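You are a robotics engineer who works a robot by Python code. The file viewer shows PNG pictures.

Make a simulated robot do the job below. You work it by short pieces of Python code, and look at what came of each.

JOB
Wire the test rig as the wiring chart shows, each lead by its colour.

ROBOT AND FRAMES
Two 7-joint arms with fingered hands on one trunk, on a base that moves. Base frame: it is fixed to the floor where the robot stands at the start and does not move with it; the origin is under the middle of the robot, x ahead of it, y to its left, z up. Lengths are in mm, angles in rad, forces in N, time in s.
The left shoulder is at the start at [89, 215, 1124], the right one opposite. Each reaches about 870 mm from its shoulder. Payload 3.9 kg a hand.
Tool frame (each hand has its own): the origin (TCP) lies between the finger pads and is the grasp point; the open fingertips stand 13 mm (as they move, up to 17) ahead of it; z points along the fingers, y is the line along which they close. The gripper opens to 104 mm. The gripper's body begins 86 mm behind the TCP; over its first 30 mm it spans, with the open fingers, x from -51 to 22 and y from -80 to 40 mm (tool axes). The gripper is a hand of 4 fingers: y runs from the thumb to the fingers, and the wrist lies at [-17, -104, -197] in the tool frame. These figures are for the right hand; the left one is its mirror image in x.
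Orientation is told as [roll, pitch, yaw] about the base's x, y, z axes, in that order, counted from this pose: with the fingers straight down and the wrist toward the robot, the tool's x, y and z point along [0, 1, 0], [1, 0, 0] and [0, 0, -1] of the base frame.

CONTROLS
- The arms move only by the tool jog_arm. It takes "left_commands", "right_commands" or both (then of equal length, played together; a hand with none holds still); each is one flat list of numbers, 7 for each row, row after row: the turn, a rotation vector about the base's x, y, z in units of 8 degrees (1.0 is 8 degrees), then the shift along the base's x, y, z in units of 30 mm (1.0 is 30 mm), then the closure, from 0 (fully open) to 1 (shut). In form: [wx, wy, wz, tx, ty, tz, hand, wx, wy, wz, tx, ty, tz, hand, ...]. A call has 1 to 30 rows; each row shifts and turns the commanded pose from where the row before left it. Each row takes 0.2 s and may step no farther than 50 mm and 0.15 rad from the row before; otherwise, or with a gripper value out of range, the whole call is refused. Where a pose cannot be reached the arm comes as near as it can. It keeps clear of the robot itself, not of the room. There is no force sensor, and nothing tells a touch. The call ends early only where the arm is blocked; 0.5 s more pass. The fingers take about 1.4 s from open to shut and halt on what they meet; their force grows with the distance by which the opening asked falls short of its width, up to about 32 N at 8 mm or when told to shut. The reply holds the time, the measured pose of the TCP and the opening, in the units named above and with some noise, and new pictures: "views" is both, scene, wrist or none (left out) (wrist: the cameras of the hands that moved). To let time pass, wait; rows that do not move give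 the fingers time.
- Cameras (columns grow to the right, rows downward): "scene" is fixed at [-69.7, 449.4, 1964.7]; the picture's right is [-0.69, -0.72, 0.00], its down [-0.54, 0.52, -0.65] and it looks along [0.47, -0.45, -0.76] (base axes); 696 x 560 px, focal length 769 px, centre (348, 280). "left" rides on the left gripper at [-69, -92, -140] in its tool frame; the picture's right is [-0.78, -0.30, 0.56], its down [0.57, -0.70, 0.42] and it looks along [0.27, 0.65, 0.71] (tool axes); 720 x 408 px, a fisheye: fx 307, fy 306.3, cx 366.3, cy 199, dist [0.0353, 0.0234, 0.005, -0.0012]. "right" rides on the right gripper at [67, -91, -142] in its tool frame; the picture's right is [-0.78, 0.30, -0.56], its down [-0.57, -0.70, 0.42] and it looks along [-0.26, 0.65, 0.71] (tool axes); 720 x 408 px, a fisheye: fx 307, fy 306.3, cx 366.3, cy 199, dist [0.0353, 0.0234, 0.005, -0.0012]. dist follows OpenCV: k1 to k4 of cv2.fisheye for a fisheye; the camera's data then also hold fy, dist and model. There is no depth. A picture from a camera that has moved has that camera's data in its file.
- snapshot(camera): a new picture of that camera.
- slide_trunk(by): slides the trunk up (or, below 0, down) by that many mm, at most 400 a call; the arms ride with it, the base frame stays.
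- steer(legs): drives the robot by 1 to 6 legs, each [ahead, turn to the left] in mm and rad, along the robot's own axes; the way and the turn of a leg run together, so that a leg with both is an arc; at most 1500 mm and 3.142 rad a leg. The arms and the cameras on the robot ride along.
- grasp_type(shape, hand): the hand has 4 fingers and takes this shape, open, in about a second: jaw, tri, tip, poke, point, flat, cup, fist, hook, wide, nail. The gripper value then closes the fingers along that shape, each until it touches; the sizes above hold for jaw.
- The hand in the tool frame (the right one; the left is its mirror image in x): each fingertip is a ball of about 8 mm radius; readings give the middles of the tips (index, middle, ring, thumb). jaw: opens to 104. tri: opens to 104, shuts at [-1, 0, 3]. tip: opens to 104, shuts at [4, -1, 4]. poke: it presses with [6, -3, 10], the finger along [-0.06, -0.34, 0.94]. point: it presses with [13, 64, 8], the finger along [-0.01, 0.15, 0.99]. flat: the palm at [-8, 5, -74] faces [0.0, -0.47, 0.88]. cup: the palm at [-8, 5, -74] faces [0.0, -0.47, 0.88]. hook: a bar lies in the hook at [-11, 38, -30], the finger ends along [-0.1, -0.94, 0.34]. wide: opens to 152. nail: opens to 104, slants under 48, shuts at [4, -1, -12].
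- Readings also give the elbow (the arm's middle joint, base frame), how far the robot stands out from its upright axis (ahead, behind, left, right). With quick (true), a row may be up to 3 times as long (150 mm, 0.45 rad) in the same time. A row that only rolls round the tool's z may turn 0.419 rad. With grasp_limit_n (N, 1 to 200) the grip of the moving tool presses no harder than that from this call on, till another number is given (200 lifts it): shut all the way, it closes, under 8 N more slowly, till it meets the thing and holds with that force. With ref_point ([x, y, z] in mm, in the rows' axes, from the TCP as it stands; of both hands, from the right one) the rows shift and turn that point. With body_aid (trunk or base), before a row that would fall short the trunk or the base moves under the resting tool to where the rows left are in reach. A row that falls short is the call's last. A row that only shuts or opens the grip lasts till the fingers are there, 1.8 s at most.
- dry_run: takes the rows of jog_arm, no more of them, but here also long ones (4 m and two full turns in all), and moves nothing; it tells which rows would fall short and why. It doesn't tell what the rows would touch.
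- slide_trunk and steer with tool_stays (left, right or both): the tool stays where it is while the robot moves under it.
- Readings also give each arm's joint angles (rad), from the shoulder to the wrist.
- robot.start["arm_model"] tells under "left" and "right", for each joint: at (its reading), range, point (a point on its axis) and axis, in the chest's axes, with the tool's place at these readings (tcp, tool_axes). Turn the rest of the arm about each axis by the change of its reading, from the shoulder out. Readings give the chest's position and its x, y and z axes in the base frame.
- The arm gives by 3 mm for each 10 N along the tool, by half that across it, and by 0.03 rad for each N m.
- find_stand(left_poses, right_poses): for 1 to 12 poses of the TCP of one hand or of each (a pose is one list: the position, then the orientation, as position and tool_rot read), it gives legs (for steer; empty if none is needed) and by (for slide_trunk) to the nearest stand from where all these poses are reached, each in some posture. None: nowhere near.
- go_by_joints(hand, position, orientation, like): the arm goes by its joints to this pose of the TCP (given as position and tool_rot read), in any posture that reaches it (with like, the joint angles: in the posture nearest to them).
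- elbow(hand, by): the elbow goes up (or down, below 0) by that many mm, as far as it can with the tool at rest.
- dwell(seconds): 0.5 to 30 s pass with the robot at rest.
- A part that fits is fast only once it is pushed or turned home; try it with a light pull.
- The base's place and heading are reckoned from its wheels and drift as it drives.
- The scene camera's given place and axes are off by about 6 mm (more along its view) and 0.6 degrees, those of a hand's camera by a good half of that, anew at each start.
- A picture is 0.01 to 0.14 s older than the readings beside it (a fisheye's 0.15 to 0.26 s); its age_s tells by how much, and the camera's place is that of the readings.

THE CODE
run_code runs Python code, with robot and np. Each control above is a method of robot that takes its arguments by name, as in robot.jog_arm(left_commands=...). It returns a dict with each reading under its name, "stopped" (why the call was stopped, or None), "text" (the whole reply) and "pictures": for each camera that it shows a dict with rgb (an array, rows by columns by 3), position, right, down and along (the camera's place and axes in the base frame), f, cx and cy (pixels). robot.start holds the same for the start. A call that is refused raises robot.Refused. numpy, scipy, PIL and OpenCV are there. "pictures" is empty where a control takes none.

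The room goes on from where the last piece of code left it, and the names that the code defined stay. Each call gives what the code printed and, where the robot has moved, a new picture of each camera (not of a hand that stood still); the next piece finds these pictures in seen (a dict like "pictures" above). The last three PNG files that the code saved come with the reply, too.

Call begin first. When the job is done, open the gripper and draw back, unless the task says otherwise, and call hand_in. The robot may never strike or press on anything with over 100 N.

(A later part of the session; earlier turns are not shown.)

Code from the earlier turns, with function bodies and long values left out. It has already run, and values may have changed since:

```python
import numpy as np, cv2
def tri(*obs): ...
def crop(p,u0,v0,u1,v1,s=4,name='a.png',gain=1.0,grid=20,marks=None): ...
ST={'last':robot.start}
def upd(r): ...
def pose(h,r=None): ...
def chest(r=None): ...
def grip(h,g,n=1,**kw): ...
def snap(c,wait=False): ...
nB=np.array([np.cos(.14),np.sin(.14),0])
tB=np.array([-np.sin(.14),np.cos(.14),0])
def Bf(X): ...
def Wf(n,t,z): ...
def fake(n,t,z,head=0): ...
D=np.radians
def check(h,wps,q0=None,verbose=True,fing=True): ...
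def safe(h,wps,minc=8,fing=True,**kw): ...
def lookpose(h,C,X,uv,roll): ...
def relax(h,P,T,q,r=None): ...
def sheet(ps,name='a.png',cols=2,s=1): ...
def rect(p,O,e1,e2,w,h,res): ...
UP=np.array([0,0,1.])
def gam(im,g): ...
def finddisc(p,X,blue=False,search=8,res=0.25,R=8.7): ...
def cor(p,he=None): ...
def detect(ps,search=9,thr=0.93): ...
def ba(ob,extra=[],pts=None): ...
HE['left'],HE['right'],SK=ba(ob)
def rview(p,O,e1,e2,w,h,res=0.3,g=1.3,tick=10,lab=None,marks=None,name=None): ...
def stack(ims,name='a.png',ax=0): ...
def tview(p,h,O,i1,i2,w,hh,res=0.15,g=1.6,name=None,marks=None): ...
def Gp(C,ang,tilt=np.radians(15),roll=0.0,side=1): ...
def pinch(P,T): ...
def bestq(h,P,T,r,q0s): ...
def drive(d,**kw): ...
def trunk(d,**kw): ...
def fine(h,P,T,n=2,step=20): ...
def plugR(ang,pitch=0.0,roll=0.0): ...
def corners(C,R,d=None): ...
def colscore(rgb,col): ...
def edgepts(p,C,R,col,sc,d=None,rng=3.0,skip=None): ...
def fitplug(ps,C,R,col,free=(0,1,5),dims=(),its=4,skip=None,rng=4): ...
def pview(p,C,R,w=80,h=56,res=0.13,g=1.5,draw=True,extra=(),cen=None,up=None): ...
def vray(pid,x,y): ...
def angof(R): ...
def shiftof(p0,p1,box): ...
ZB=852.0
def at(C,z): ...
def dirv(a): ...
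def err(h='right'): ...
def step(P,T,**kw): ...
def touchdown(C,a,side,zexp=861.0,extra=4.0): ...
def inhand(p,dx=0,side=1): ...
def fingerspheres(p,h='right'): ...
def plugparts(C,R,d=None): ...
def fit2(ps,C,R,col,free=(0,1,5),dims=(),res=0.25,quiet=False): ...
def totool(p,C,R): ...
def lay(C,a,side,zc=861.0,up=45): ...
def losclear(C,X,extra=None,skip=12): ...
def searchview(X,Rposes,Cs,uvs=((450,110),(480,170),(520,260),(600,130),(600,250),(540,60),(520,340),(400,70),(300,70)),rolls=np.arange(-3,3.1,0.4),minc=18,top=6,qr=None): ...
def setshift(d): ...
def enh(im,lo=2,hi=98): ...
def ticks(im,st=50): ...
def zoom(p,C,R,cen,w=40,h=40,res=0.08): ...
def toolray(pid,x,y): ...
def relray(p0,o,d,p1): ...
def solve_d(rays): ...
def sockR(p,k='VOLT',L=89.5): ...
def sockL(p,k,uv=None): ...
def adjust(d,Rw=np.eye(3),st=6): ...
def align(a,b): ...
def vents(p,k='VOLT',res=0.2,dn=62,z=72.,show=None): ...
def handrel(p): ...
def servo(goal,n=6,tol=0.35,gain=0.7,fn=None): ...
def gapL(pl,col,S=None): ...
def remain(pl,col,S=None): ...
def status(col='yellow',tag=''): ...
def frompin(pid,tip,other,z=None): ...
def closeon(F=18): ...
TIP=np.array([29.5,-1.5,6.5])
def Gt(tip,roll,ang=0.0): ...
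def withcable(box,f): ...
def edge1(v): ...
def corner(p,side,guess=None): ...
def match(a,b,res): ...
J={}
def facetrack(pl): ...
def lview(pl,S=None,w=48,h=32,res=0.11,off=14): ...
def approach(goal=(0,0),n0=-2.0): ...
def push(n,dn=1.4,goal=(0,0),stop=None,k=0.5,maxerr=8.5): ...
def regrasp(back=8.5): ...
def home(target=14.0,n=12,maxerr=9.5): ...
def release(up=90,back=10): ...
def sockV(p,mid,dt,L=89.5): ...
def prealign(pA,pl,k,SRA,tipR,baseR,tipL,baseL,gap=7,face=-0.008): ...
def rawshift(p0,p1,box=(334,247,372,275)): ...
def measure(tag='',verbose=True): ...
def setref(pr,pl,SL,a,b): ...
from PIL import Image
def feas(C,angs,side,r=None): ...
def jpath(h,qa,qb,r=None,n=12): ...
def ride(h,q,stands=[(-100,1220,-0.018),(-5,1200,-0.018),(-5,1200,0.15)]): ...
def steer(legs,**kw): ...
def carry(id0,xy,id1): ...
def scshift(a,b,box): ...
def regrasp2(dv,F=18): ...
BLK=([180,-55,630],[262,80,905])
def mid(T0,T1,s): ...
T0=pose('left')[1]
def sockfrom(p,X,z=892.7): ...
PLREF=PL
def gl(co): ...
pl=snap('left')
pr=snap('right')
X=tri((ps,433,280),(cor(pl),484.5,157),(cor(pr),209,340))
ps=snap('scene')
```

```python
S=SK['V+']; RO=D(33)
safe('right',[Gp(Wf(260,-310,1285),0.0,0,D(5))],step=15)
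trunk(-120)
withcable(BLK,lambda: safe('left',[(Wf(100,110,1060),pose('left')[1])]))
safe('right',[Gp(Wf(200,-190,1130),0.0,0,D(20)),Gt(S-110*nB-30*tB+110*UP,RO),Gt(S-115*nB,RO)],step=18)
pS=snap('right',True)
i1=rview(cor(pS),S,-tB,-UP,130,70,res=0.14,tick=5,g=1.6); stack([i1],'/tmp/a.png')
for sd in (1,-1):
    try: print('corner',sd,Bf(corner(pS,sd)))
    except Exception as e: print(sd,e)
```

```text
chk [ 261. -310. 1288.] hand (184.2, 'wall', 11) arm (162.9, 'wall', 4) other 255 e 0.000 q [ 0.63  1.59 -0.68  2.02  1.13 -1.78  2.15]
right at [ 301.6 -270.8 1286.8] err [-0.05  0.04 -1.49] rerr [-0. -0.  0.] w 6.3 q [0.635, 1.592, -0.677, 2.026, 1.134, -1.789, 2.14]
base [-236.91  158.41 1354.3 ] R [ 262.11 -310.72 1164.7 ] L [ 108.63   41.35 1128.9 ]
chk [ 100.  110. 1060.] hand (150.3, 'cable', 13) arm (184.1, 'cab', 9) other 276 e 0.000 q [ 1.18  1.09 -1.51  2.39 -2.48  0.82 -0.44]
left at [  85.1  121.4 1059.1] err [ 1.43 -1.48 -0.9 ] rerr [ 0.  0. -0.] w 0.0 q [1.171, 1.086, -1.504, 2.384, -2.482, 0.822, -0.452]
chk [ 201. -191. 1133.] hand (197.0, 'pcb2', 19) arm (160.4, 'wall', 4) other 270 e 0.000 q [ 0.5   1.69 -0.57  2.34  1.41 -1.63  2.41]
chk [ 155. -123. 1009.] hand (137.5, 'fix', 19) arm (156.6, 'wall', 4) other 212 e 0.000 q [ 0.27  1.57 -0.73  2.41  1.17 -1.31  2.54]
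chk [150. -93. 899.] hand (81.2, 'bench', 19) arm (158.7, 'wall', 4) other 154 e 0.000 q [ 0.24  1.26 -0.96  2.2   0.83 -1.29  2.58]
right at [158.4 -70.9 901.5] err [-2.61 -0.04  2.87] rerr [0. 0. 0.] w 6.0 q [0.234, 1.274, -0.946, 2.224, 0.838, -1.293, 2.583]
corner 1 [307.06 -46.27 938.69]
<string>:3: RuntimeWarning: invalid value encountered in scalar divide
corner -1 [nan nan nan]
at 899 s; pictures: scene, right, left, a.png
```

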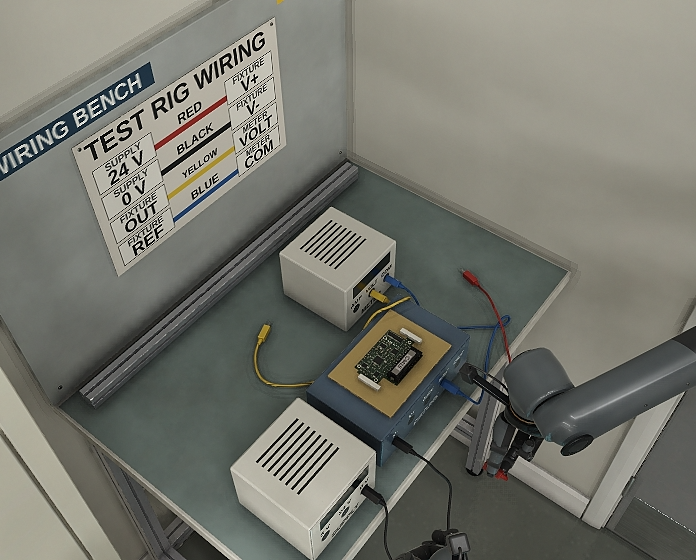

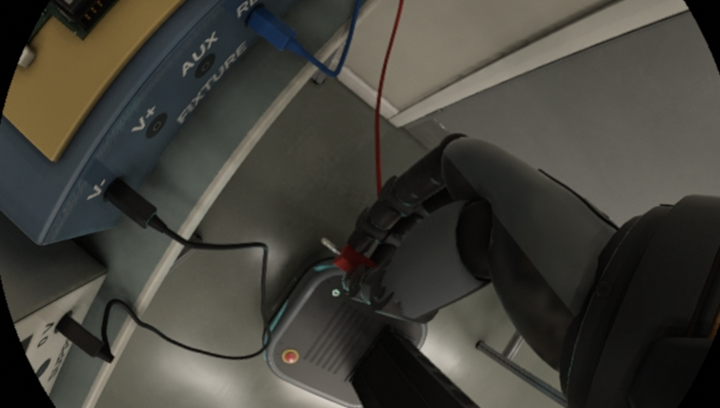

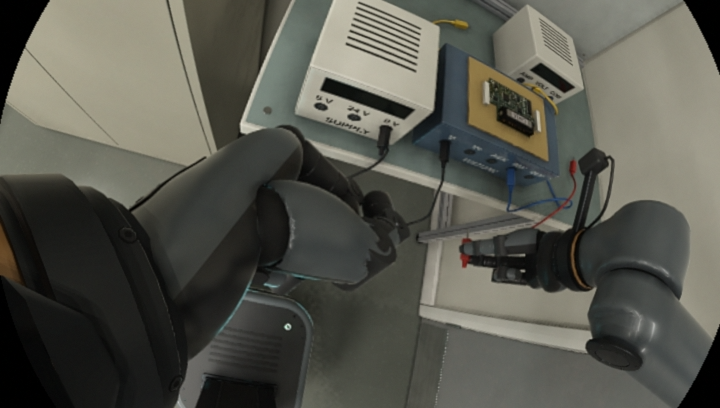

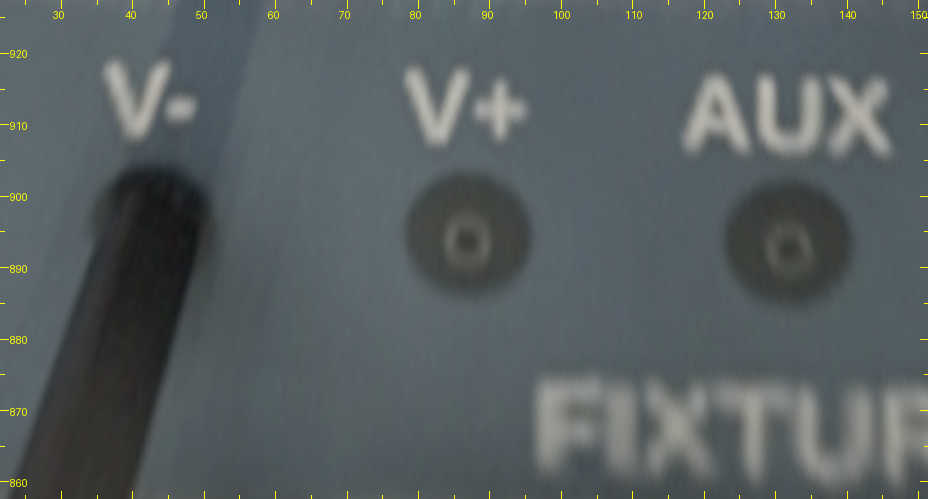

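```python
cS=corner(pS,1); SR0=sockfrom(pS,Wf(Bf(S)[0],-87.0,894.6)); offc=SR0-cS; print(Bf(SR0),Bf(offc))
pl=snap('left')
X=tri((cor(pS),266,245),(cor(pl),430,214)); print(Bf(X[0]),X[1])
safe('right',[Gt(S-60*nB,RO)],step=20)
PLVP=(PLREF[0]+90*tB-8*nB,PLREF[1])
wl=[(Wf(100,30,960),PLREF[1]),PLVP]
withcable(BLK,lambda: check('left',wl))
```

```text
[295.43 -86.91 892.7 ] [-11.63 -40.63 -45.99]
[197.69 -60.27 842.7 ] [1.0, 1.0]
chk [205. -93. 899.] hand (37.0, 'bench', 19) arm (162.8, 'fix', 14) other 157 e 0.000 q [ 0.36  1.15 -0.95  2.04  0.91 -1.33  2.5 ]
right at [215.2 -64.4 900.6] err [-0.27 -1.22  1.97] rerr [-0. -0.  0.] w 6.0 q [0.37, 1.164, -0.955, 2.049, 0.915, -1.332, 2.499]
chk [100.  30. 960.] hand (59.3, 'cable', 17) arm (202.8, 'cab', 9) other 137 e 0.000 q [ 0.84  0.73 -1.45  1.97 -2.43  0.67 -0.08]
chk [112. -26. 873.] hand (36.0, 'cable', 22) arm (120.4, 'cable', 14) other 93 e 0.000 q [ 0.78  0.44 -1.51  1.57 -2.48  0.53 -0.13]
at 900 s; pictures: scene, right
```

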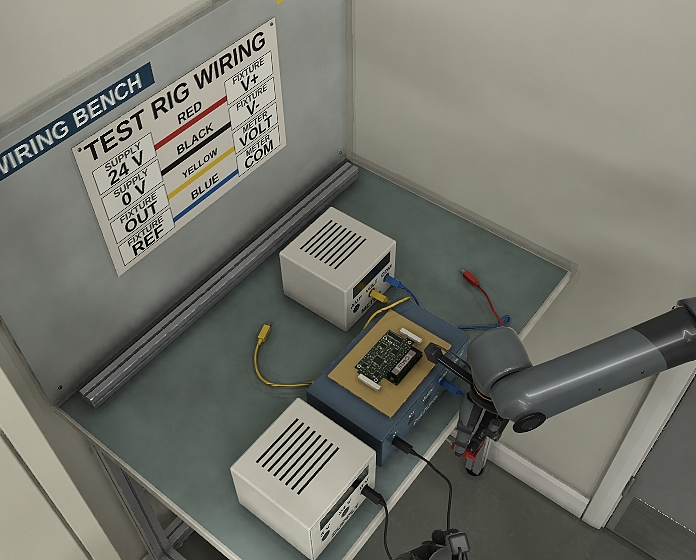

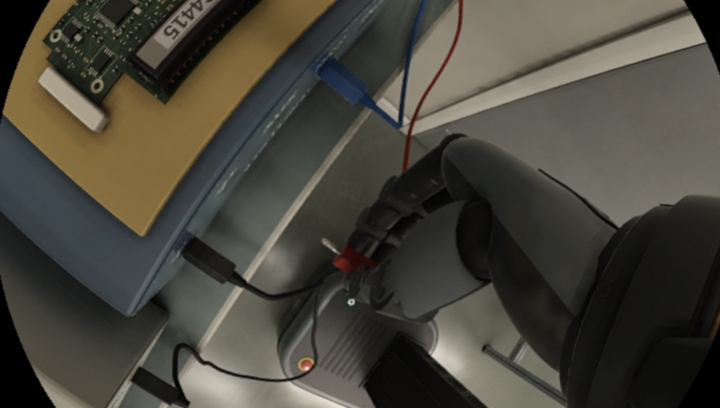

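```python
withcable(BLK,lambda: safe('left',wl))
pA=snap('right',True); pl=snap('left')
cA=corner(pA,1,cS); SRA=cA+offc; print(Bf(cA),Bf(SRA),Bf(sockL(pl,'V+')))
Cn,Rn=inhand(pA,1.8,1); tip0=pose('right')[0]+pose('right')[1]@TIP
stack([zoom(pA,Cn,Rn,tip0-8*nB),zoom(pl,Cn,Rn,tip0-8*nB,w=48,h=40)],'/tmp/b.png',1)
```

```text
chk [100.  30. 960.] hand (59.3, 'cable', 17) arm (202.8, 'cab', 9) other 137 e 0.000 q [ 0.84  0.73 -1.45  1.97 -2.43  0.67 -0.08]
chk [112. -26. 873.] hand (36.0, 'cable', 22) arm (120.4, 'cable', 14) other 93 e 0.000 q [ 0.78  0.44 -1.51  1.57 -2.48  0.53 -0.13]
left at [114.7 -11.2 873. ] err [ 0.24 -1.37 -0.18] rerr [-0.  0. -0.] w 0.0 q [0.789, 0.445, -1.517, 1.566, -2.475, 0.525, -0.136]
[306.45 -46.54 938.69] [294.82 -87.17 892.7 ] [292.54 -87.15 891.1 ]
at 904 s; pictures: scene, left, b.png
```

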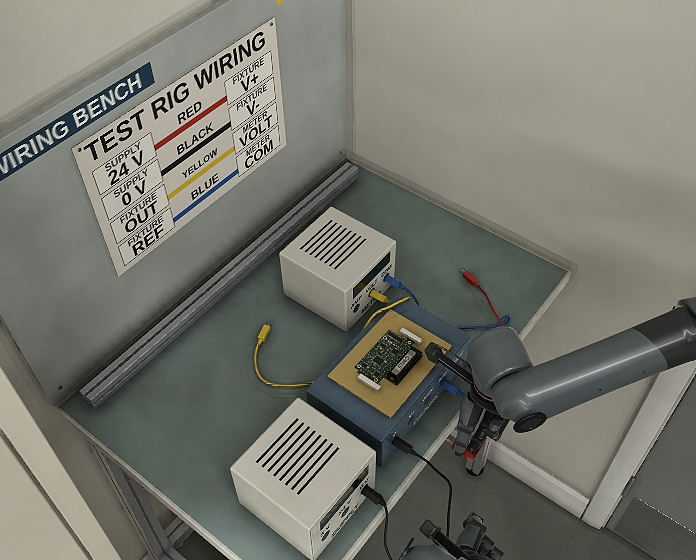

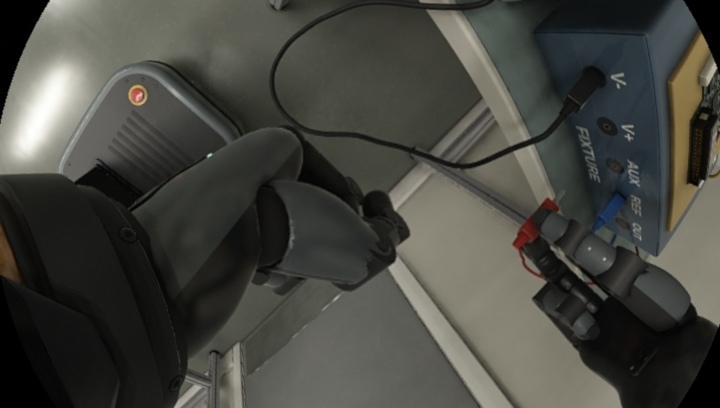

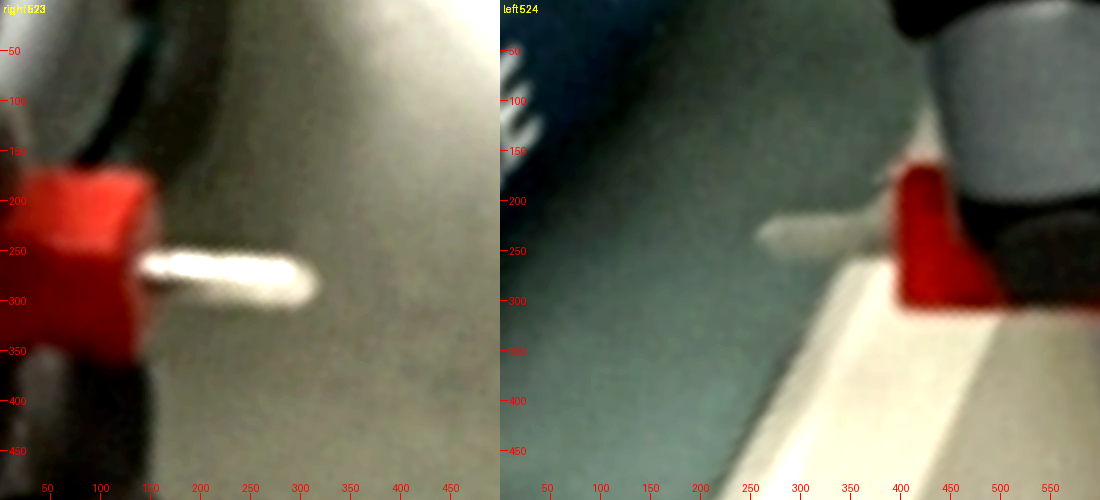

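```python
J.clear(); J['sockR']=(lambda cA,offc: (lambda p: corner(p,1,cA)+offc))(cA,offc)
tipR=(318,284)
prealign(pA,pl,'V+',SRA,tipR,(140,272),(256,236),(395,235))
pr=snap('right',True); pl=snap('left'); SL=sockL(pl,'V+'); print(Bf(SL),Bf(J['sockR'](pr)))
stack([lview(pl,SL,res=0.08,h=40)],'/tmp/a.png')
```

```text
tip [-62.26  -2.96   3.2 ] [0.51, 0.51] dir [ 1.   -0.06 -0.05] in tool [28.49 -0.73  5.83]
[292.66 -87.09 891.17] [295.99 -86.18 892.7 ]
at 906 s; pictures: scene, right, a.png
```

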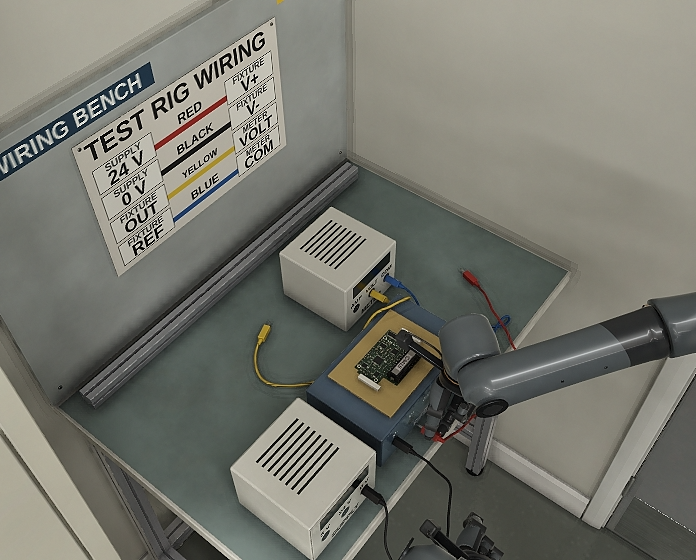

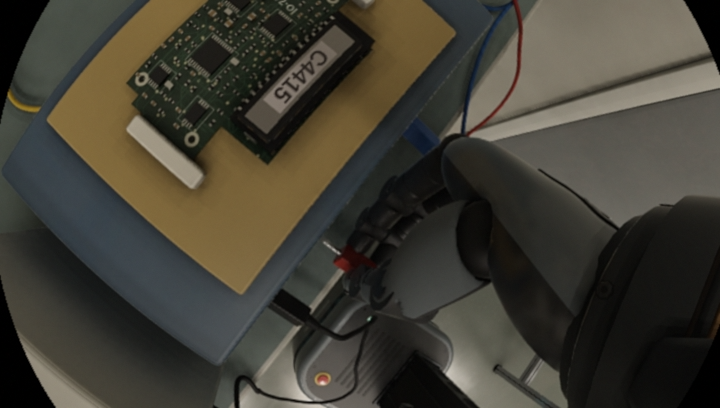

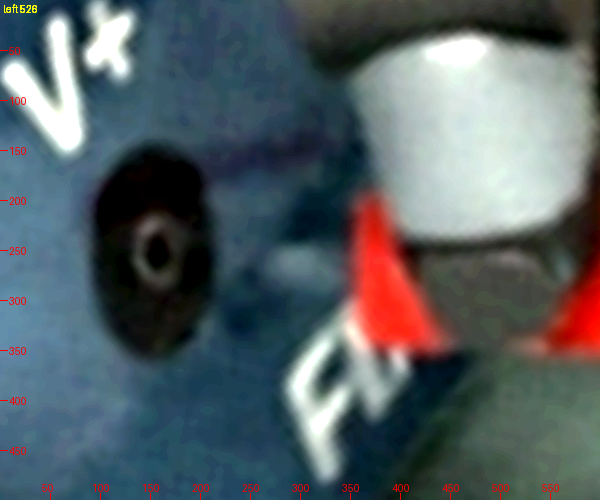

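```python
J['F']=Wf(-27.5,9,8); J['Fw']=(14,15)
setref(pr,pl,SL,relray(pA,*toolray(pA['id'],*tipR)[:2],pr),vray(pl['id'],234,268))
approach()
pl2=snap('left'); i1=lview(pl2,facetrack(pl2),res=0.08,h=40)
push(4,maxerr=3.5)
if J['plugn']>1.8: push(7,stop=7.0,maxerr=5.5)
pl2=snap('left'); stack([i1,lview(pl2,facetrack(pl2),res=0.08,h=40)],'/tmp/a.png',1)
```

```text
tip from socket [-8.2   0.92 -0.92] res [-0.24  0.36 -0.05 -0.54]
a0 hand [-8.3  0.8 -0.9] zR -0.9 plug n -8.3 (1.00) err [-1.3 -0.5  1.1]
a1 hand [-3.1  0.7 -0.5] zR -1.3 plug n -3.0 (0.99) err [-0.5 -0.5  1.2]
a2 hand [-3.  -0.3 -0.5] zR -1.1 plug n -3.0 (0.99) err [-2.  -2.1  1.3]
a3 hand [-1.9 -0.3 -1. ] zR 0.5 plug n -1.5 (0.99) err [-1.7  0.4  1.4]
a4 hand [-1.9 -0.4  0.5] zR 1.9 plug n -1.3 (0.99) err [-1.5 -2.   0.8]
a5 hand [-1.9 -0.4  0.5] zR 1.8 plug n -1.4 (0.99) err [-1.5 -2.3  1.3]
a6 hand [-2.2  0.6  0.4] zR 0.8 plug n -2.0 (0.99) err [-1.7 -0.4  2.3]
p0 hand [ 0.2  0.8 -0. ] zR 0.2 plug n 0.4 (0.99) err [-0.1  0.1  1.9]
p1 hand [ 0.7  0.2 -0.1] zR -0.8 plug n 1.0 (0.99) err [-1.6 -0.2  2.2]
p2 hand [ 1.1 -0.4 -0.3] zR -0.9 plug n 1.2 (0.99) err [-1.8 -0.8  1.5]
p3 hand [ 3.4 -0.2 -0.3] zR -0.2 plug n 2.9 (0.99) err [-1.4 -0.5  1.3]
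p0 hand [ 3.9 -0.6 -0.4] zR 0.4 plug n 3.7 (0.99) err [-2.3 -1.   1.4]
p1 hand [ 5.  -0.3  0.4] zR 1.2 plug n 5.1 (0.99) err [-3.9 -0.2  3.6]
p2 hand [ 5.4 -0.1  0.1] zR 1.0 plug n 5.5 (0.98) err [-4.9 -0.1  3.5]
p3 hand [ 7.5  0.1 -0. ] zR 0.7 plug n 7.7 (0.97) err [-3.  -0.8  1.2]
at 921 s; pictures: scene, right, a.png
```

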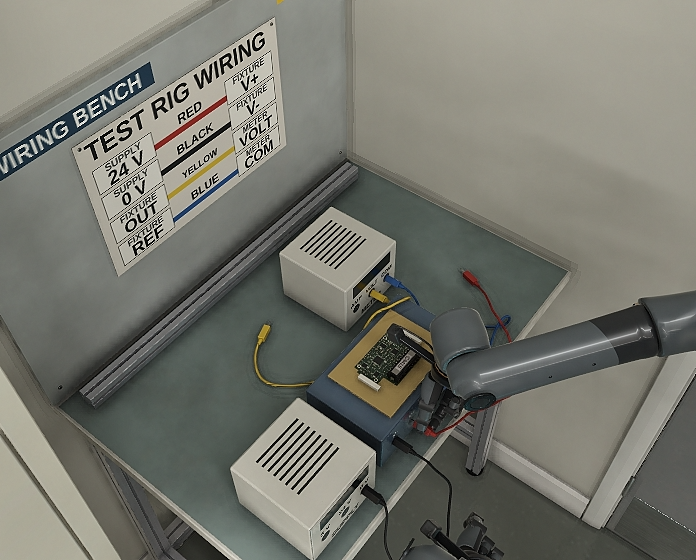

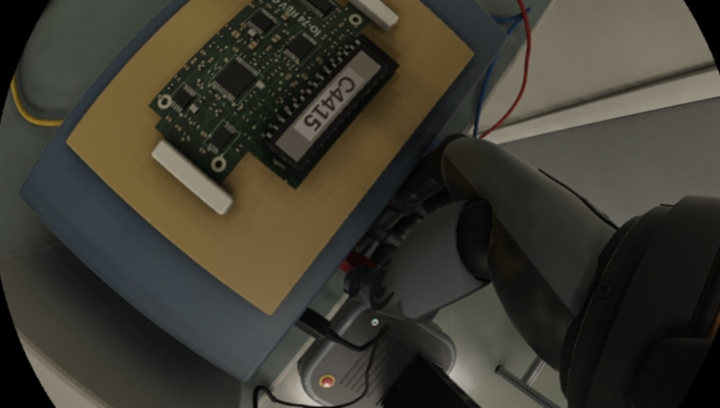

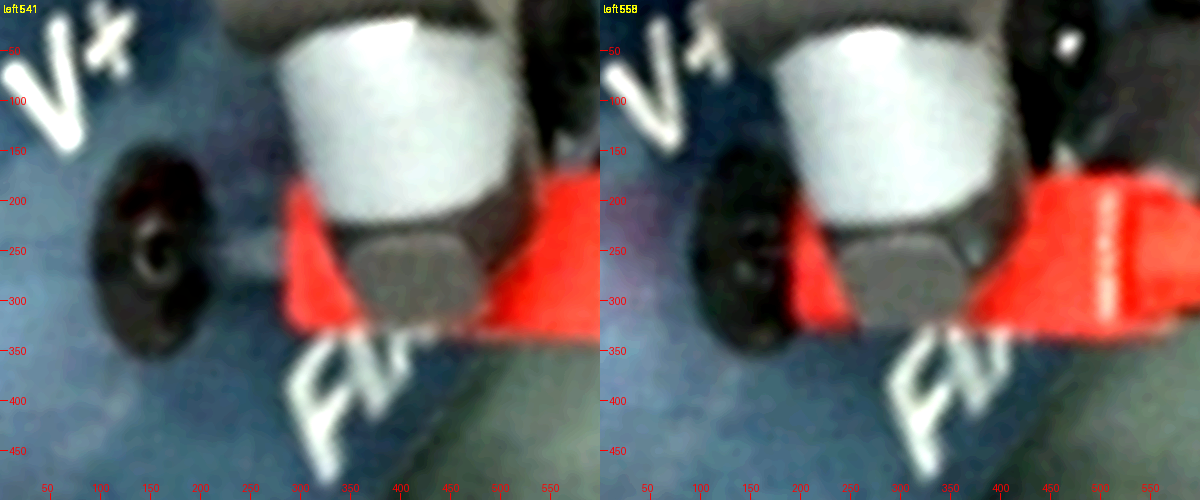

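```python
regrasp(back=8.0)
pl2=snap('left'); i1=lview(pl2,facetrack(pl2),res=0.08,h=40)
ok=home(maxerr=8.5); print(ok)
pl2=snap('left'); stack([i1,lview(pl2,facetrack(pl2),res=0.08,h=40)],'/tmp/a.png',1)
```

```text
eased hand [7.2 0.1 0. ] zR 0.7 plug n 7.8 (0.97) err [-2.1 -0.8  1.2]
right grip 1.0 w 6.4 tips [[8.9, 10.9, 4.3], [-10.8, 10.4, 4.1], [-30.1, -3.9, -65.5], [0.2, -13.7, 4.1]]
right grip 0.81 w 21.0 tips [[8.9, 19.0, 4.0], [-10.8, 17.2, 4.2], [-29.5, -6.7, -55.3], [-0.8, -18.9, 2.8]]
open [ 0.3  2.8 -1.8]
open [-0.8  1.9 -0.7]
right grip 1.0 w 5.9 tips [[8.8, 10.3, 4.7], [-11.6, 8.5, 3.7], [-29.7, -7.8, -56.6], [-0.1, -15.6, 3.0]]
right grip 1.0 w 3.3 tips [[8.7, 10.0, 4.8], [-11.4, 6.6, 4.4], [-29.7, -4.9, -64.6], [0.5, -13.2, 3.7]]
regripped; plug is ahead of the hand reading by 8.7 [-1.5  1.3 -1.6]
h0 hand [-1.   0.9 -2.2] zR -1.6 plug n -1.3 (0.99) err [-3.1 -1.   0.5]
h1 hand [-0.3  1.2 -1.9] zR -2.1 plug n -1.2 (0.99) err [-4.6 -2.6  1. ]
h2 hand [ 0.   1.5 -2.3] zR -2.1 plug n -0.5 (0.99) err [-4.9 -1.2  0. ]
h3 hand [ 0.5  1.6 -2.4] zR -2.8 plug n -0.3 (0.99) err [-6.  -1.1 -0.6]
h4 hand [ 1.5  1.3 -2.3] zR -1.2 plug n 0.8 (0.99) err [-7.9 -2.2 -0.4]
h5 hand [ 1.8  1.4 -2.5] zR -1.5 plug n 1.0 (0.99) err [-9.1 -2.1 -0.9]
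h6 hand [ 2.5  1.7 -2. ] zR -1.7 plug n 1.5 (0.99) err [-8.5 -3.2 -0.5]
h7 hand [ 6.   1.5 -1.7] zR -0.7 plug n 5.3 (0.99) err [-6.5 -3.4  0.3]
h8 hand [ 6.3  1.5 -1.4] zR -1.8 plug n 5.6 (0.99) err [-7.6 -3.9  0.3]
h9 hand [ 6.3  1.2 -1.4] zR -1.8 plug n 5.5 (0.99) err [-8.8 -3.3  0.4]
bottomed at 14.3, push 7.0
True
at 939 s; pictures: scene, right, a.png
```

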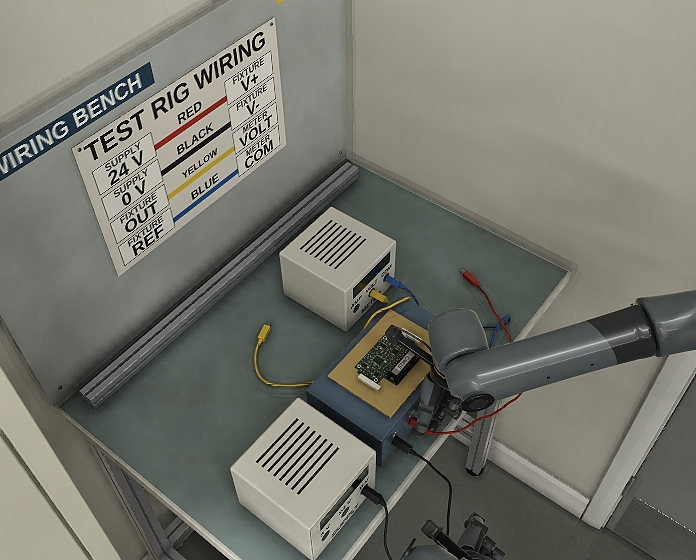

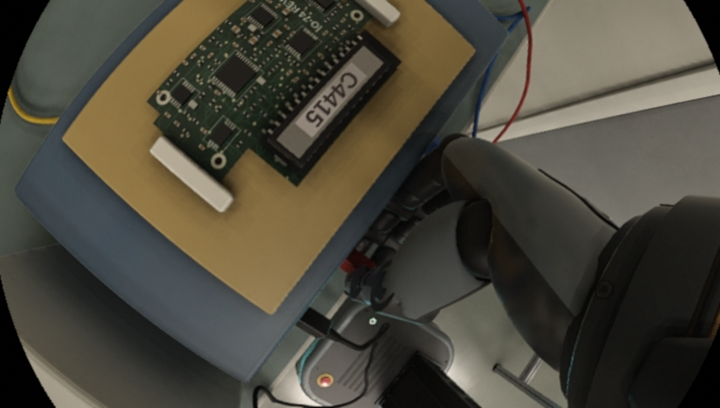

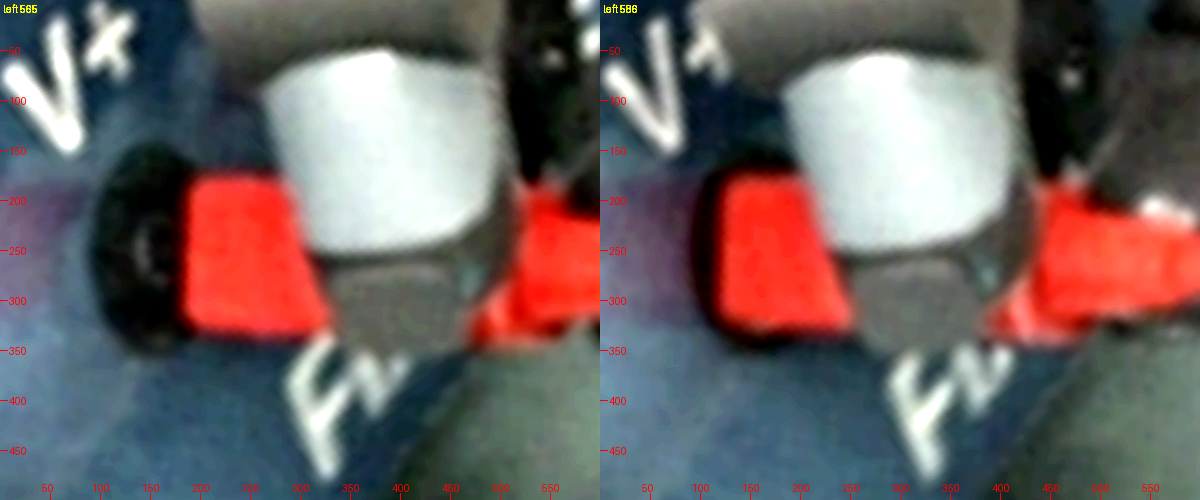

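```python
release()
pl2=snap('left'); Image.fromarray(pl2['rgb'][0:300,440:720]).resize((840,900),Image.LANCZOS).save('/tmp/l.png')
withcable(BLK,lambda: safe('left',[(Wf(100,30,960),PLREF[1]),(Wf(100,110,1060),mid(T0,PLREF[1],0.7))]))
safe('right',[Gp(Wf(270,-260,1040),0.0,0,D(15)),Gp(Wf(340,-410,990),D(-10),0,0)])
trunk(-90,tool_stays='both')
p=snap('right',True)
rview(cor(p),Wf(350,-400,ZB+6),-tB,-nB,240,220,res=0.28,name='/tmp/a.png')
```

```text
relaxed hand [ 5.6  1.7 -0.9] zR -1.4 plug n 4.8 (0.99) err [-2.4 -1.5  0.8]
pull hand [ 5.5  1.6 -0.9] zR -0.0 plug n 5.0 (0.99) err [-0.7 -1.3  1.1]
right grip 1.0 w 1.8 tips [[8.2, 10.4, 5.8], [-10.8, 8.5, 2.9], [-29.7, -4.9, -64.6], [-0.6, -12.8, 3.6]]
right grip 0.79 w 23.3 tips [[9.0, 19.8, 2.8], [-10.2, 18.4, 3.5], [-30.1, -6.8, -54.2], [0.2, -19.9, 2.9]]
chk [100.  30. 960.] hand (38.4, 'cable', 22) arm (137.5, 'cable', 14) other 193 e 0.000 q [ 0.84  0.73 -1.45  1.97 -2.44  0.66 -0.08]
chk [ 100.  110. 1060.] hand (64.2, 'cable', 17) arm (202.9, 'cab', 9) other 202 e 0.001 q [ 1.18  1.09 -1.51  2.39 -2.48  0.82 -0.45]
left at [  84.4  120.4 1060.6] err [ 0.73 -2.48  0.6 ] rerr [ 0. -0. -0.] w 0.0 q [1.187, 1.087, -1.513, 2.388, -2.475, 0.82, -0.449]
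chk [ 271. -261. 1043.] hand (72.3, 'pcb2', 19) arm (171.5, 'wall', 4) other 254 e 0.000 q [ 0.56  1.41 -0.81  1.94  1.07 -1.58  2.23]
chk [ 341. -410.  993.] hand (91.2, 'fix', 22) arm (174.3, 'wall', 4) other 294 e 0.000 q [ 0.76  1.11 -1.02  1.2   0.81 -1.51  2.07]
right at [ 394.9 -359.   994.2] err [ 0.11 -0.43  0.9 ] rerr [0.01 0.01 0.  ] w 20.9 q [0.754, 1.108, -0.998, 1.211, 0.806, -1.527, 2.056]
base [-236.11  158.4  1265.  ] R [ 340.86 -410.48  995.8 ] L [  99.71  107.03 1060.5 ]
at 955 s; pictures: scene, right, left, l.png, a.png
```

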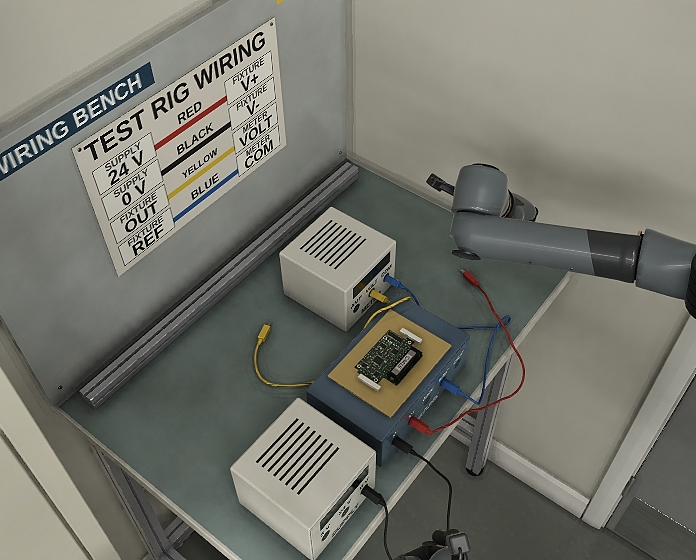

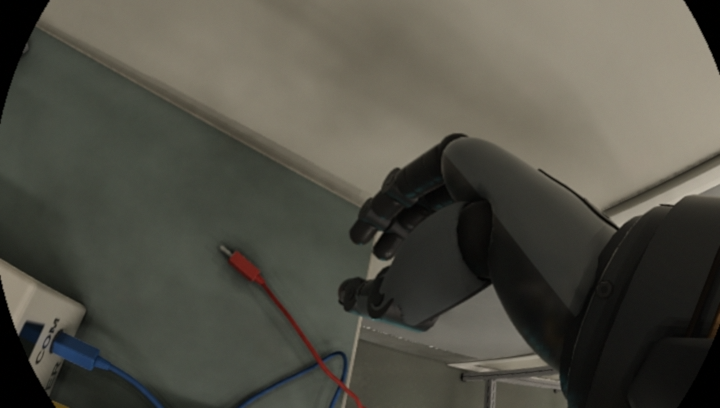

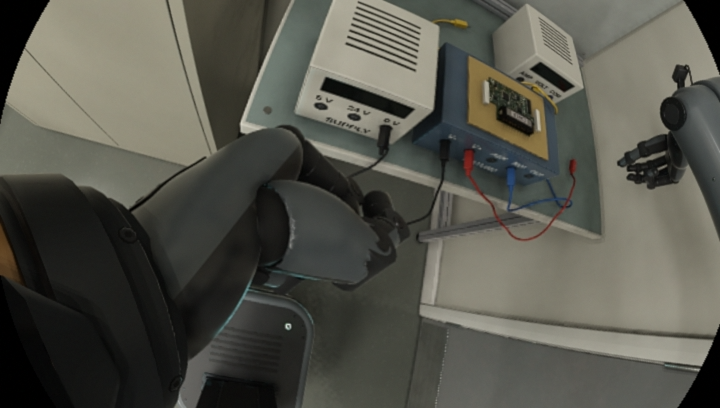

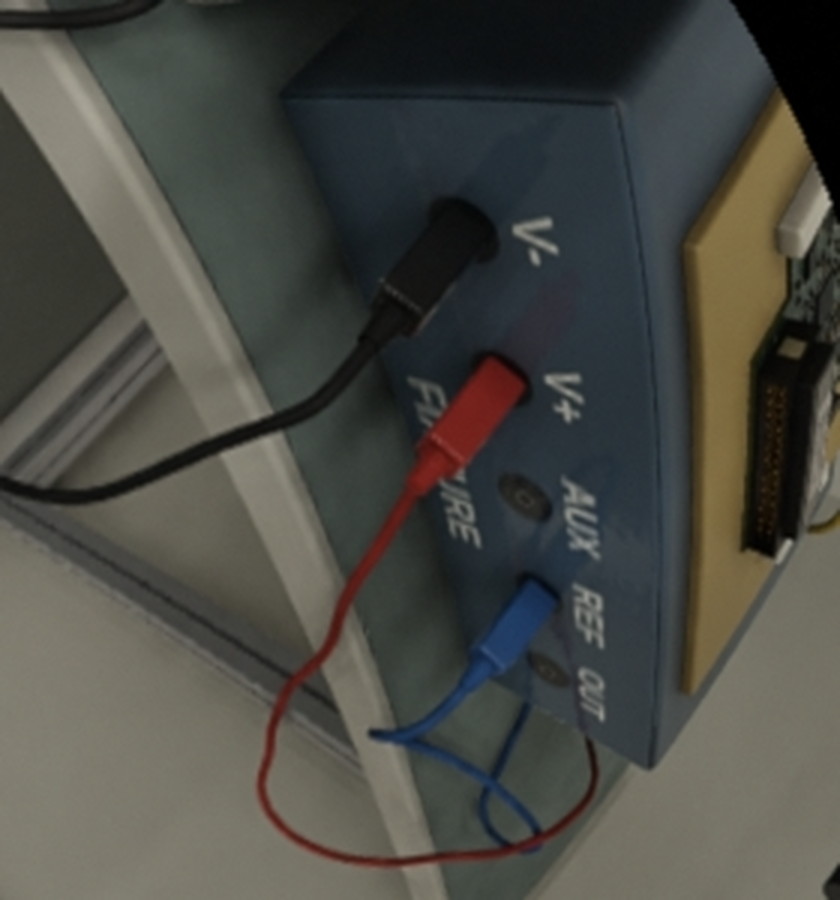

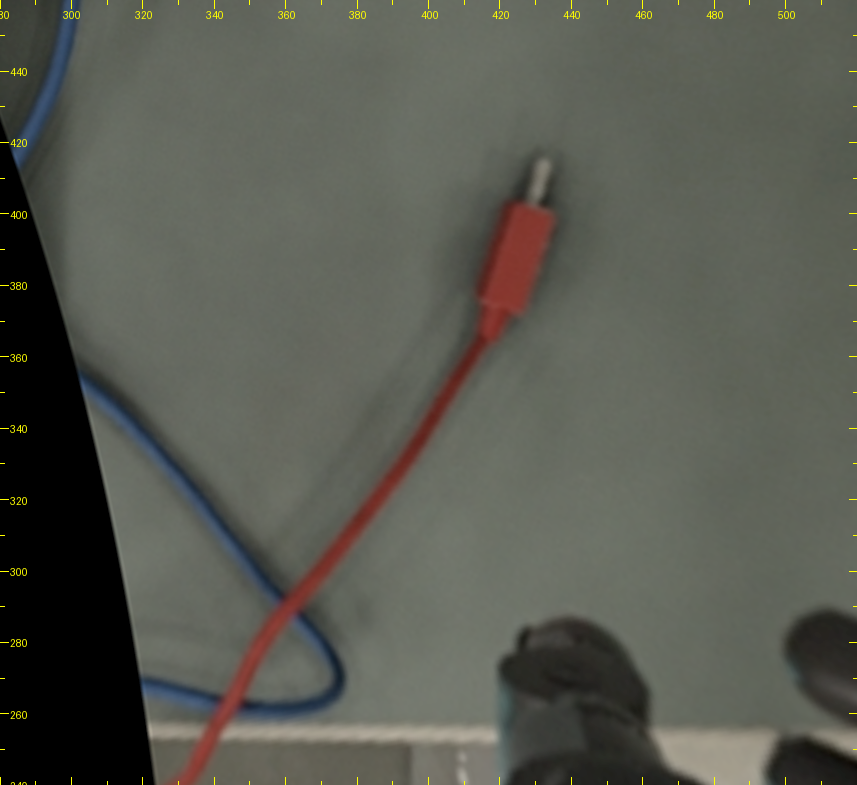

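```python
CB,RB_=fit2([p],Wf(388,-424,ZB+6),plugR(D(-17)),'red')[:2]; a=angof(RB_)
grip('right',0.76)
safe('right',[Gp(at(CB,912)-6*dirv(a),a,0,0)])
p=snap('right',True); CB,RB_=fit2([p],CB,RB_,'red')[:2]; i0=pview(p,CB,RB_); a=angof(RB_)
c=check('right',[Gp(at(CB,857),a,0,0)],fing=False)
if c[0,3]<0.002:
    touchdown(CB-1.9*dirv(a),a,1,860)
    p=snap('right',True); stack([i0,pview(p,*inhand(p,1.8,1))],'/tmp/a.png',1)
```

```text
fit2 [ 387.8 -423.9  858. ] ang -20.4 pitch 0.0 rms 0.110 {}
right grip 0.76 w 23.5 tips [[9.1, 20.0, 4.1], [-10.7, 19.4, 4.4], [-30.1, -6.8, -54.2], [0.9, -20.6, 2.9]]
chk [ 383. -422.  915.] hand (49.9, 'bench', 20) arm (123.5, 'met', 14) other 249 e 0.000 q [ 0.99  0.83 -1.1   0.64  0.85 -1.5   2.  ]
right at [ 436.6 -365.3  915.6] err [-1.57 -0.76  0.3 ] rerr [-0.  0.  0.] w 23.5 q [1.002, 0.834, -1.127, 0.648, 0.874, -1.503, 2.0]
fit2 [ 387.9 -423.3  858. ] ang -18.0 pitch 0.0 rms 0.103 {}
chk [ 389. -424.  860.] hand (8.8, 'bench', 13) arm (86.5, 'fix', 14) other 203 e 0.028 q [ 1.12  0.61 -1.91  0.25  1.58 -1.21  1.92]
at 957 s; pictures: scene, right
```

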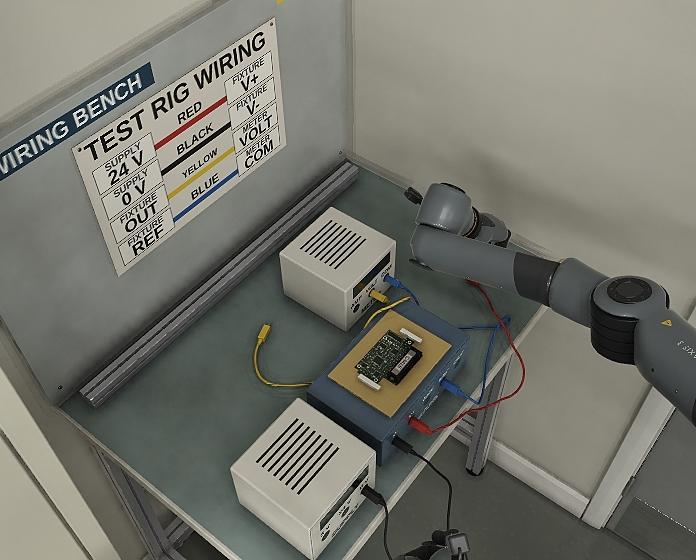

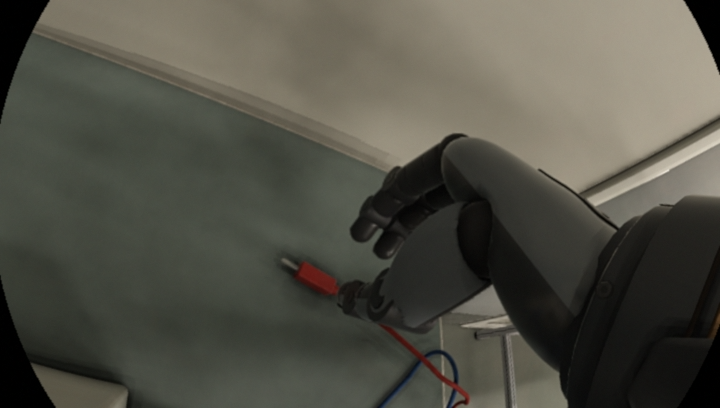

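```python
trunk(-90,tool_stays='right')
p=snap('right',True); CB,RB_=fit2([p],CB,RB_,'red')[:2]; i0=pview(p,CB,RB_); a=angof(RB_)
c=check('right',[Gp(at(CB,857),a,0,0)],fing=False)
if c[0,3]<0.002:
    touchdown(CB-1.9*dirv(a),a,1,860)
    p=snap('right',True); stack([i0,pview(p,*inhand(p,1.8,1))],'/tmp/a.png',1)
```

```text
base [-237.47  158.79 1175.3 ] R [ 382.88 -423.27  914.7 ] L [100.28 107.46 970.2 ]
fit2 [ 386.7 -423.1  858. ] ang -18.3 pitch 0.0 rms 0.087 {}
chk [ 388. -423.  860.] hand (8.8, 'bench', 13) arm (80.3, 'met', 14) other 255 e 0.000 q [ 1.02  0.9  -1.11  0.75  0.87 -1.55  1.97]
off [-1.2  0.5 -0.7] log [(3.0, 1.7), (1.5, 0.2), (0.0, 0.8), (-1.5, 1.1), (-3.0, 2.4)] contact z 859.4
at 968 s; pictures: scene, right, left, a.png
```

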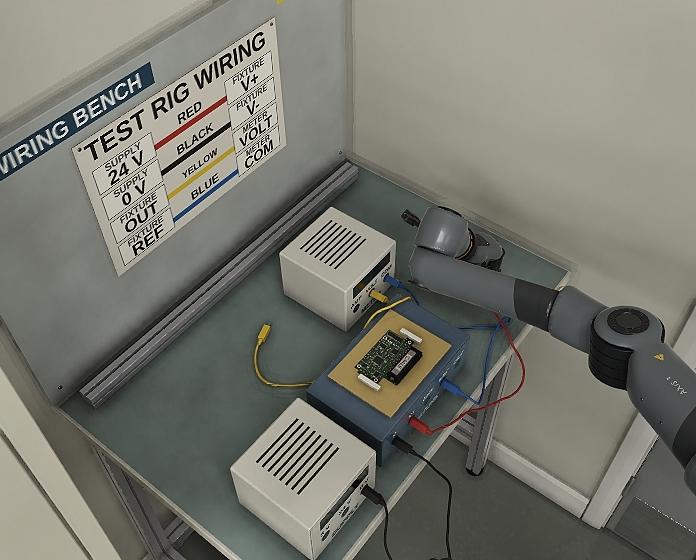

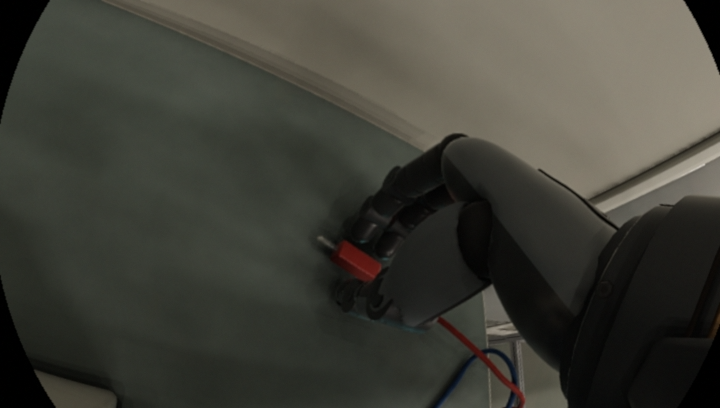

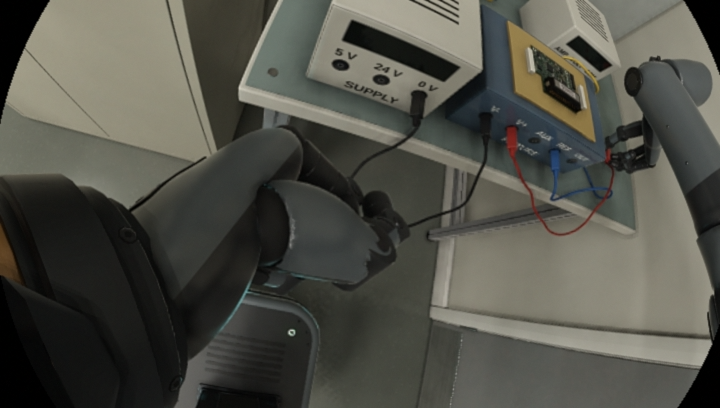

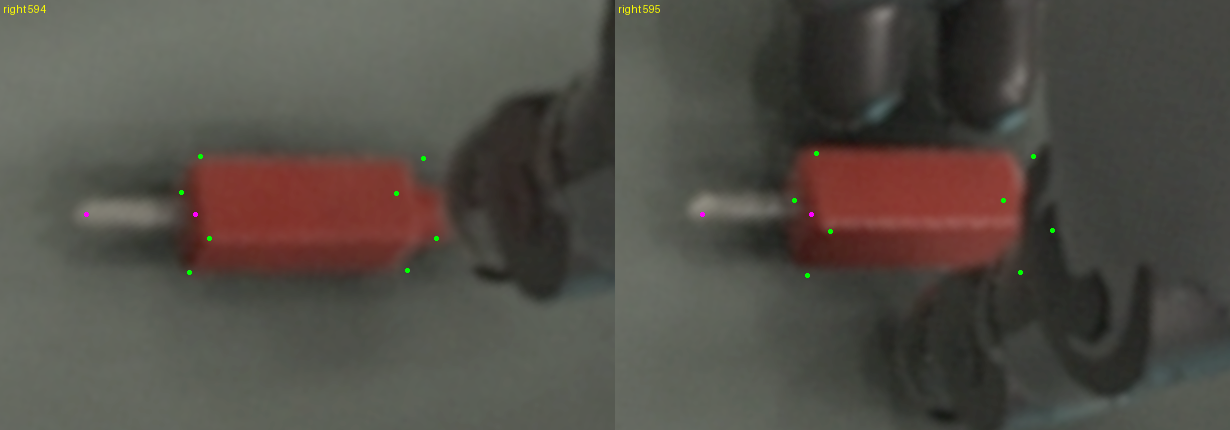

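```python
closeon()
p=snap('right',True); stack([pview(p,*inhand(p,1.8,1))],'/tmp/a.png',1)
safe('right',[Gp(Wf(350,-400,960),D(-10),0,0),Gp(Wf(300,-360,1020),0.0,0,0)],step=18)
trunk(175,tool_stays='right')
S=SK['24V']; print(Bf(S)); qr=np.array(ST['last']['right_joint angles']); n_,t_,z_=Bf(chest()[0])
for z in (1350,1420):
  for dt_,hd in [(0,-0.015),(0,0.15)]:
    r0=fake(n_,t_+dt_,z,hd)
    for ro in (0,8,15,22):
        b=bestq('right',*Gt(S+10*nB,D(ro)),r0,[qr]); b2=bestq('right',*Gt(S-75*nB,D(ro)),r0,[qr])
        print(z,hd,ro,None if b is None else (round(b[0],2),b[1].round(2)),None if b2 is None else (round(b2[0],2),b2[1].round(2)))
```

```text
right grip 1.0 w 4.8 tips [[8.3, 9.9, 5.2], [-10.9, 11.9, 4.6], [-30.1, -6.7, -60.5], [0.5, -14.4, 2.9]]
right grip 1.0 w 4.7 tips [[8.3, 9.9, 5.2], [-10.7, 10.3, 3.5], [-29.6, -5.8, -63.2], [-0.6, -13.2, 3.3]]
chk [ 351. -400.  963.] hand (45.6, 'bench', 19) arm (127.2, 'met', 14) other 267 e 0.000 q [ 0.92  1.25 -0.93  1.37  0.9  -1.77  1.98]
chk [ 301. -360. 1023.] hand (112.9, 'bench', 19) arm (173.0, 'wall', 4) other 288 e 0.000 q [ 0.83  1.52 -0.8   1.79  1.03 -1.82  1.97]
right at [ 346.3 -315.  1022.5] err [-1.89 -0.51 -0.8 ] rerr [-0.   -0.01 -0.  ] w 4.5 q [0.838, 1.531, -0.822, 1.81, 1.04, -1.81, 1.988]
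base [-237.1   158.54 1346.7 ] R [ 301.29 -360.17 1022.5 ] L [  99.61  107.75 1142.8 ]
[282.45  96.49 892.12]
1350 -0.015 0 (np.float64(0.09), array([ 0.98,  0.34, -1.47,  1.43,  0.9 , -1.9 ,  2.91])) None
1350 -0.015 8 (np.float64(0.15), array([ 0.87,  0.41, -1.33,  1.53,  0.81, -1.85,  2.85])) None
1350 -0.015 15 (np.float64(0.21), array([ 0.79,  0.47, -1.24,  1.6 ,  0.77, -1.79,  2.8 ])) (np.float64(0.09), array([ 0.6 ,  0.52, -1.24,  1.88,  0.64, -1.91,  2.91]))
1350 -0.015 22 (np.float64(0.26), array([ 0.71,  0.51, -1.15,  1.66,  0.75, -1.72,  2.74])) (np.float64(0.16), array([ 0.48,  0.55, -1.13,  1.93,  0.58, -1.85,  2.82]))
1350 0.15 0 None None
1350 0.15 8 (np.float64(0.1), array([ 0.72,  0.6 , -1.21,  1.7 ,  0.77, -1.9 ,  2.9 ])) None
1350 0.15 15 (np.float64(0.16), array([ 0.59,  0.62, -1.07,  1.75,  0.69, -1.85,  2.82])) (np.float64(0.05), array([ 0.43,  0.66, -1.11,  2.01,  0.6 , -1.94,  2.95]))
1350 0.15 22 (np.float64(0.24), array([ 0.51,  0.65, -0.98,  1.81,  0.68, -1.77,  2.76])) (np.float64(0.14), array([ 0.28,  0.65, -0.97,  2.05,  0.51, -1.87,  2.83]))
1420 -0.015 0 (np.float64(0.21), array([ 0.81,  0.18, -1.4 ,  1.14,  0.66, -1.8 ,  2.78])) (np.float64(0.05), array([ 0.62,  0.28, -1.38,  1.47,  0.53, -1.95,  2.91]))
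1420 -0.015 8 (np.float64(0.26), array([ 0.74,  0.27, -1.3 ,  1.27,  0.61, -1.74,  2.74])) (np.float64(0.21), array([ 0.03, -0.18, -0.65,  1.36, -0.53, -1.8 ,  2.2 ]))
1420 -0.015 15 (np.float64(0.31), array([ 0.62,  0.3 , -1.15,  1.35,  0.52, -1.7 ,  2.65])) (np.float64(0.24), array([-0.01, -0.16, -0.61,  1.45, -0.45, -1.75,  2.15]))
1420 -0.015 22 (np.float64(0.38), array([ 0.55,  0.34, -1.06,  1.42,  0.51, -1.63,  2.59])) (np.float64(0.29), array([-0.03, -0.09, -0.61,  1.55, -0.31, -1.72,  2.14]))
1420 0.15 0 (np.float64(0.21), array([ 0.27, -0.19, -0.39,  1.09, -0.58, -1.8 ,  2.22])) None
1420 0.15 8 (np.float64(0.23), array([ 0.21, -0.17, -0.36,  1.22, -0.5 , -1.75,  2.16])) (np.float64(0.21), array([-0.1 , -0.19, -0.48,  1.48, -0.63, -1.78,  2.15]))
1420 0.15 15 (np.float64(0.27), array([ 0.48,  0.47, -1.03,  1.52,  0.5 , -1.73,  2.7 ])) (np.float64(0.25), array([-0.13, -0.15, -0.47,  1.58, -0.51, -1.75,  2.12]))
1420 0.15 22 (np.float64(0.35), array([ 0.4 ,  0.5 , -0.93,  1.58,  0.49, -1.66,  2.64])) (np.float64(0.29), array([-0.15, -0.09, -0.47,  1.67, -0.36, -1.71,  2.11]))
at 979 s; pictures: scene, right, left, a.png
```

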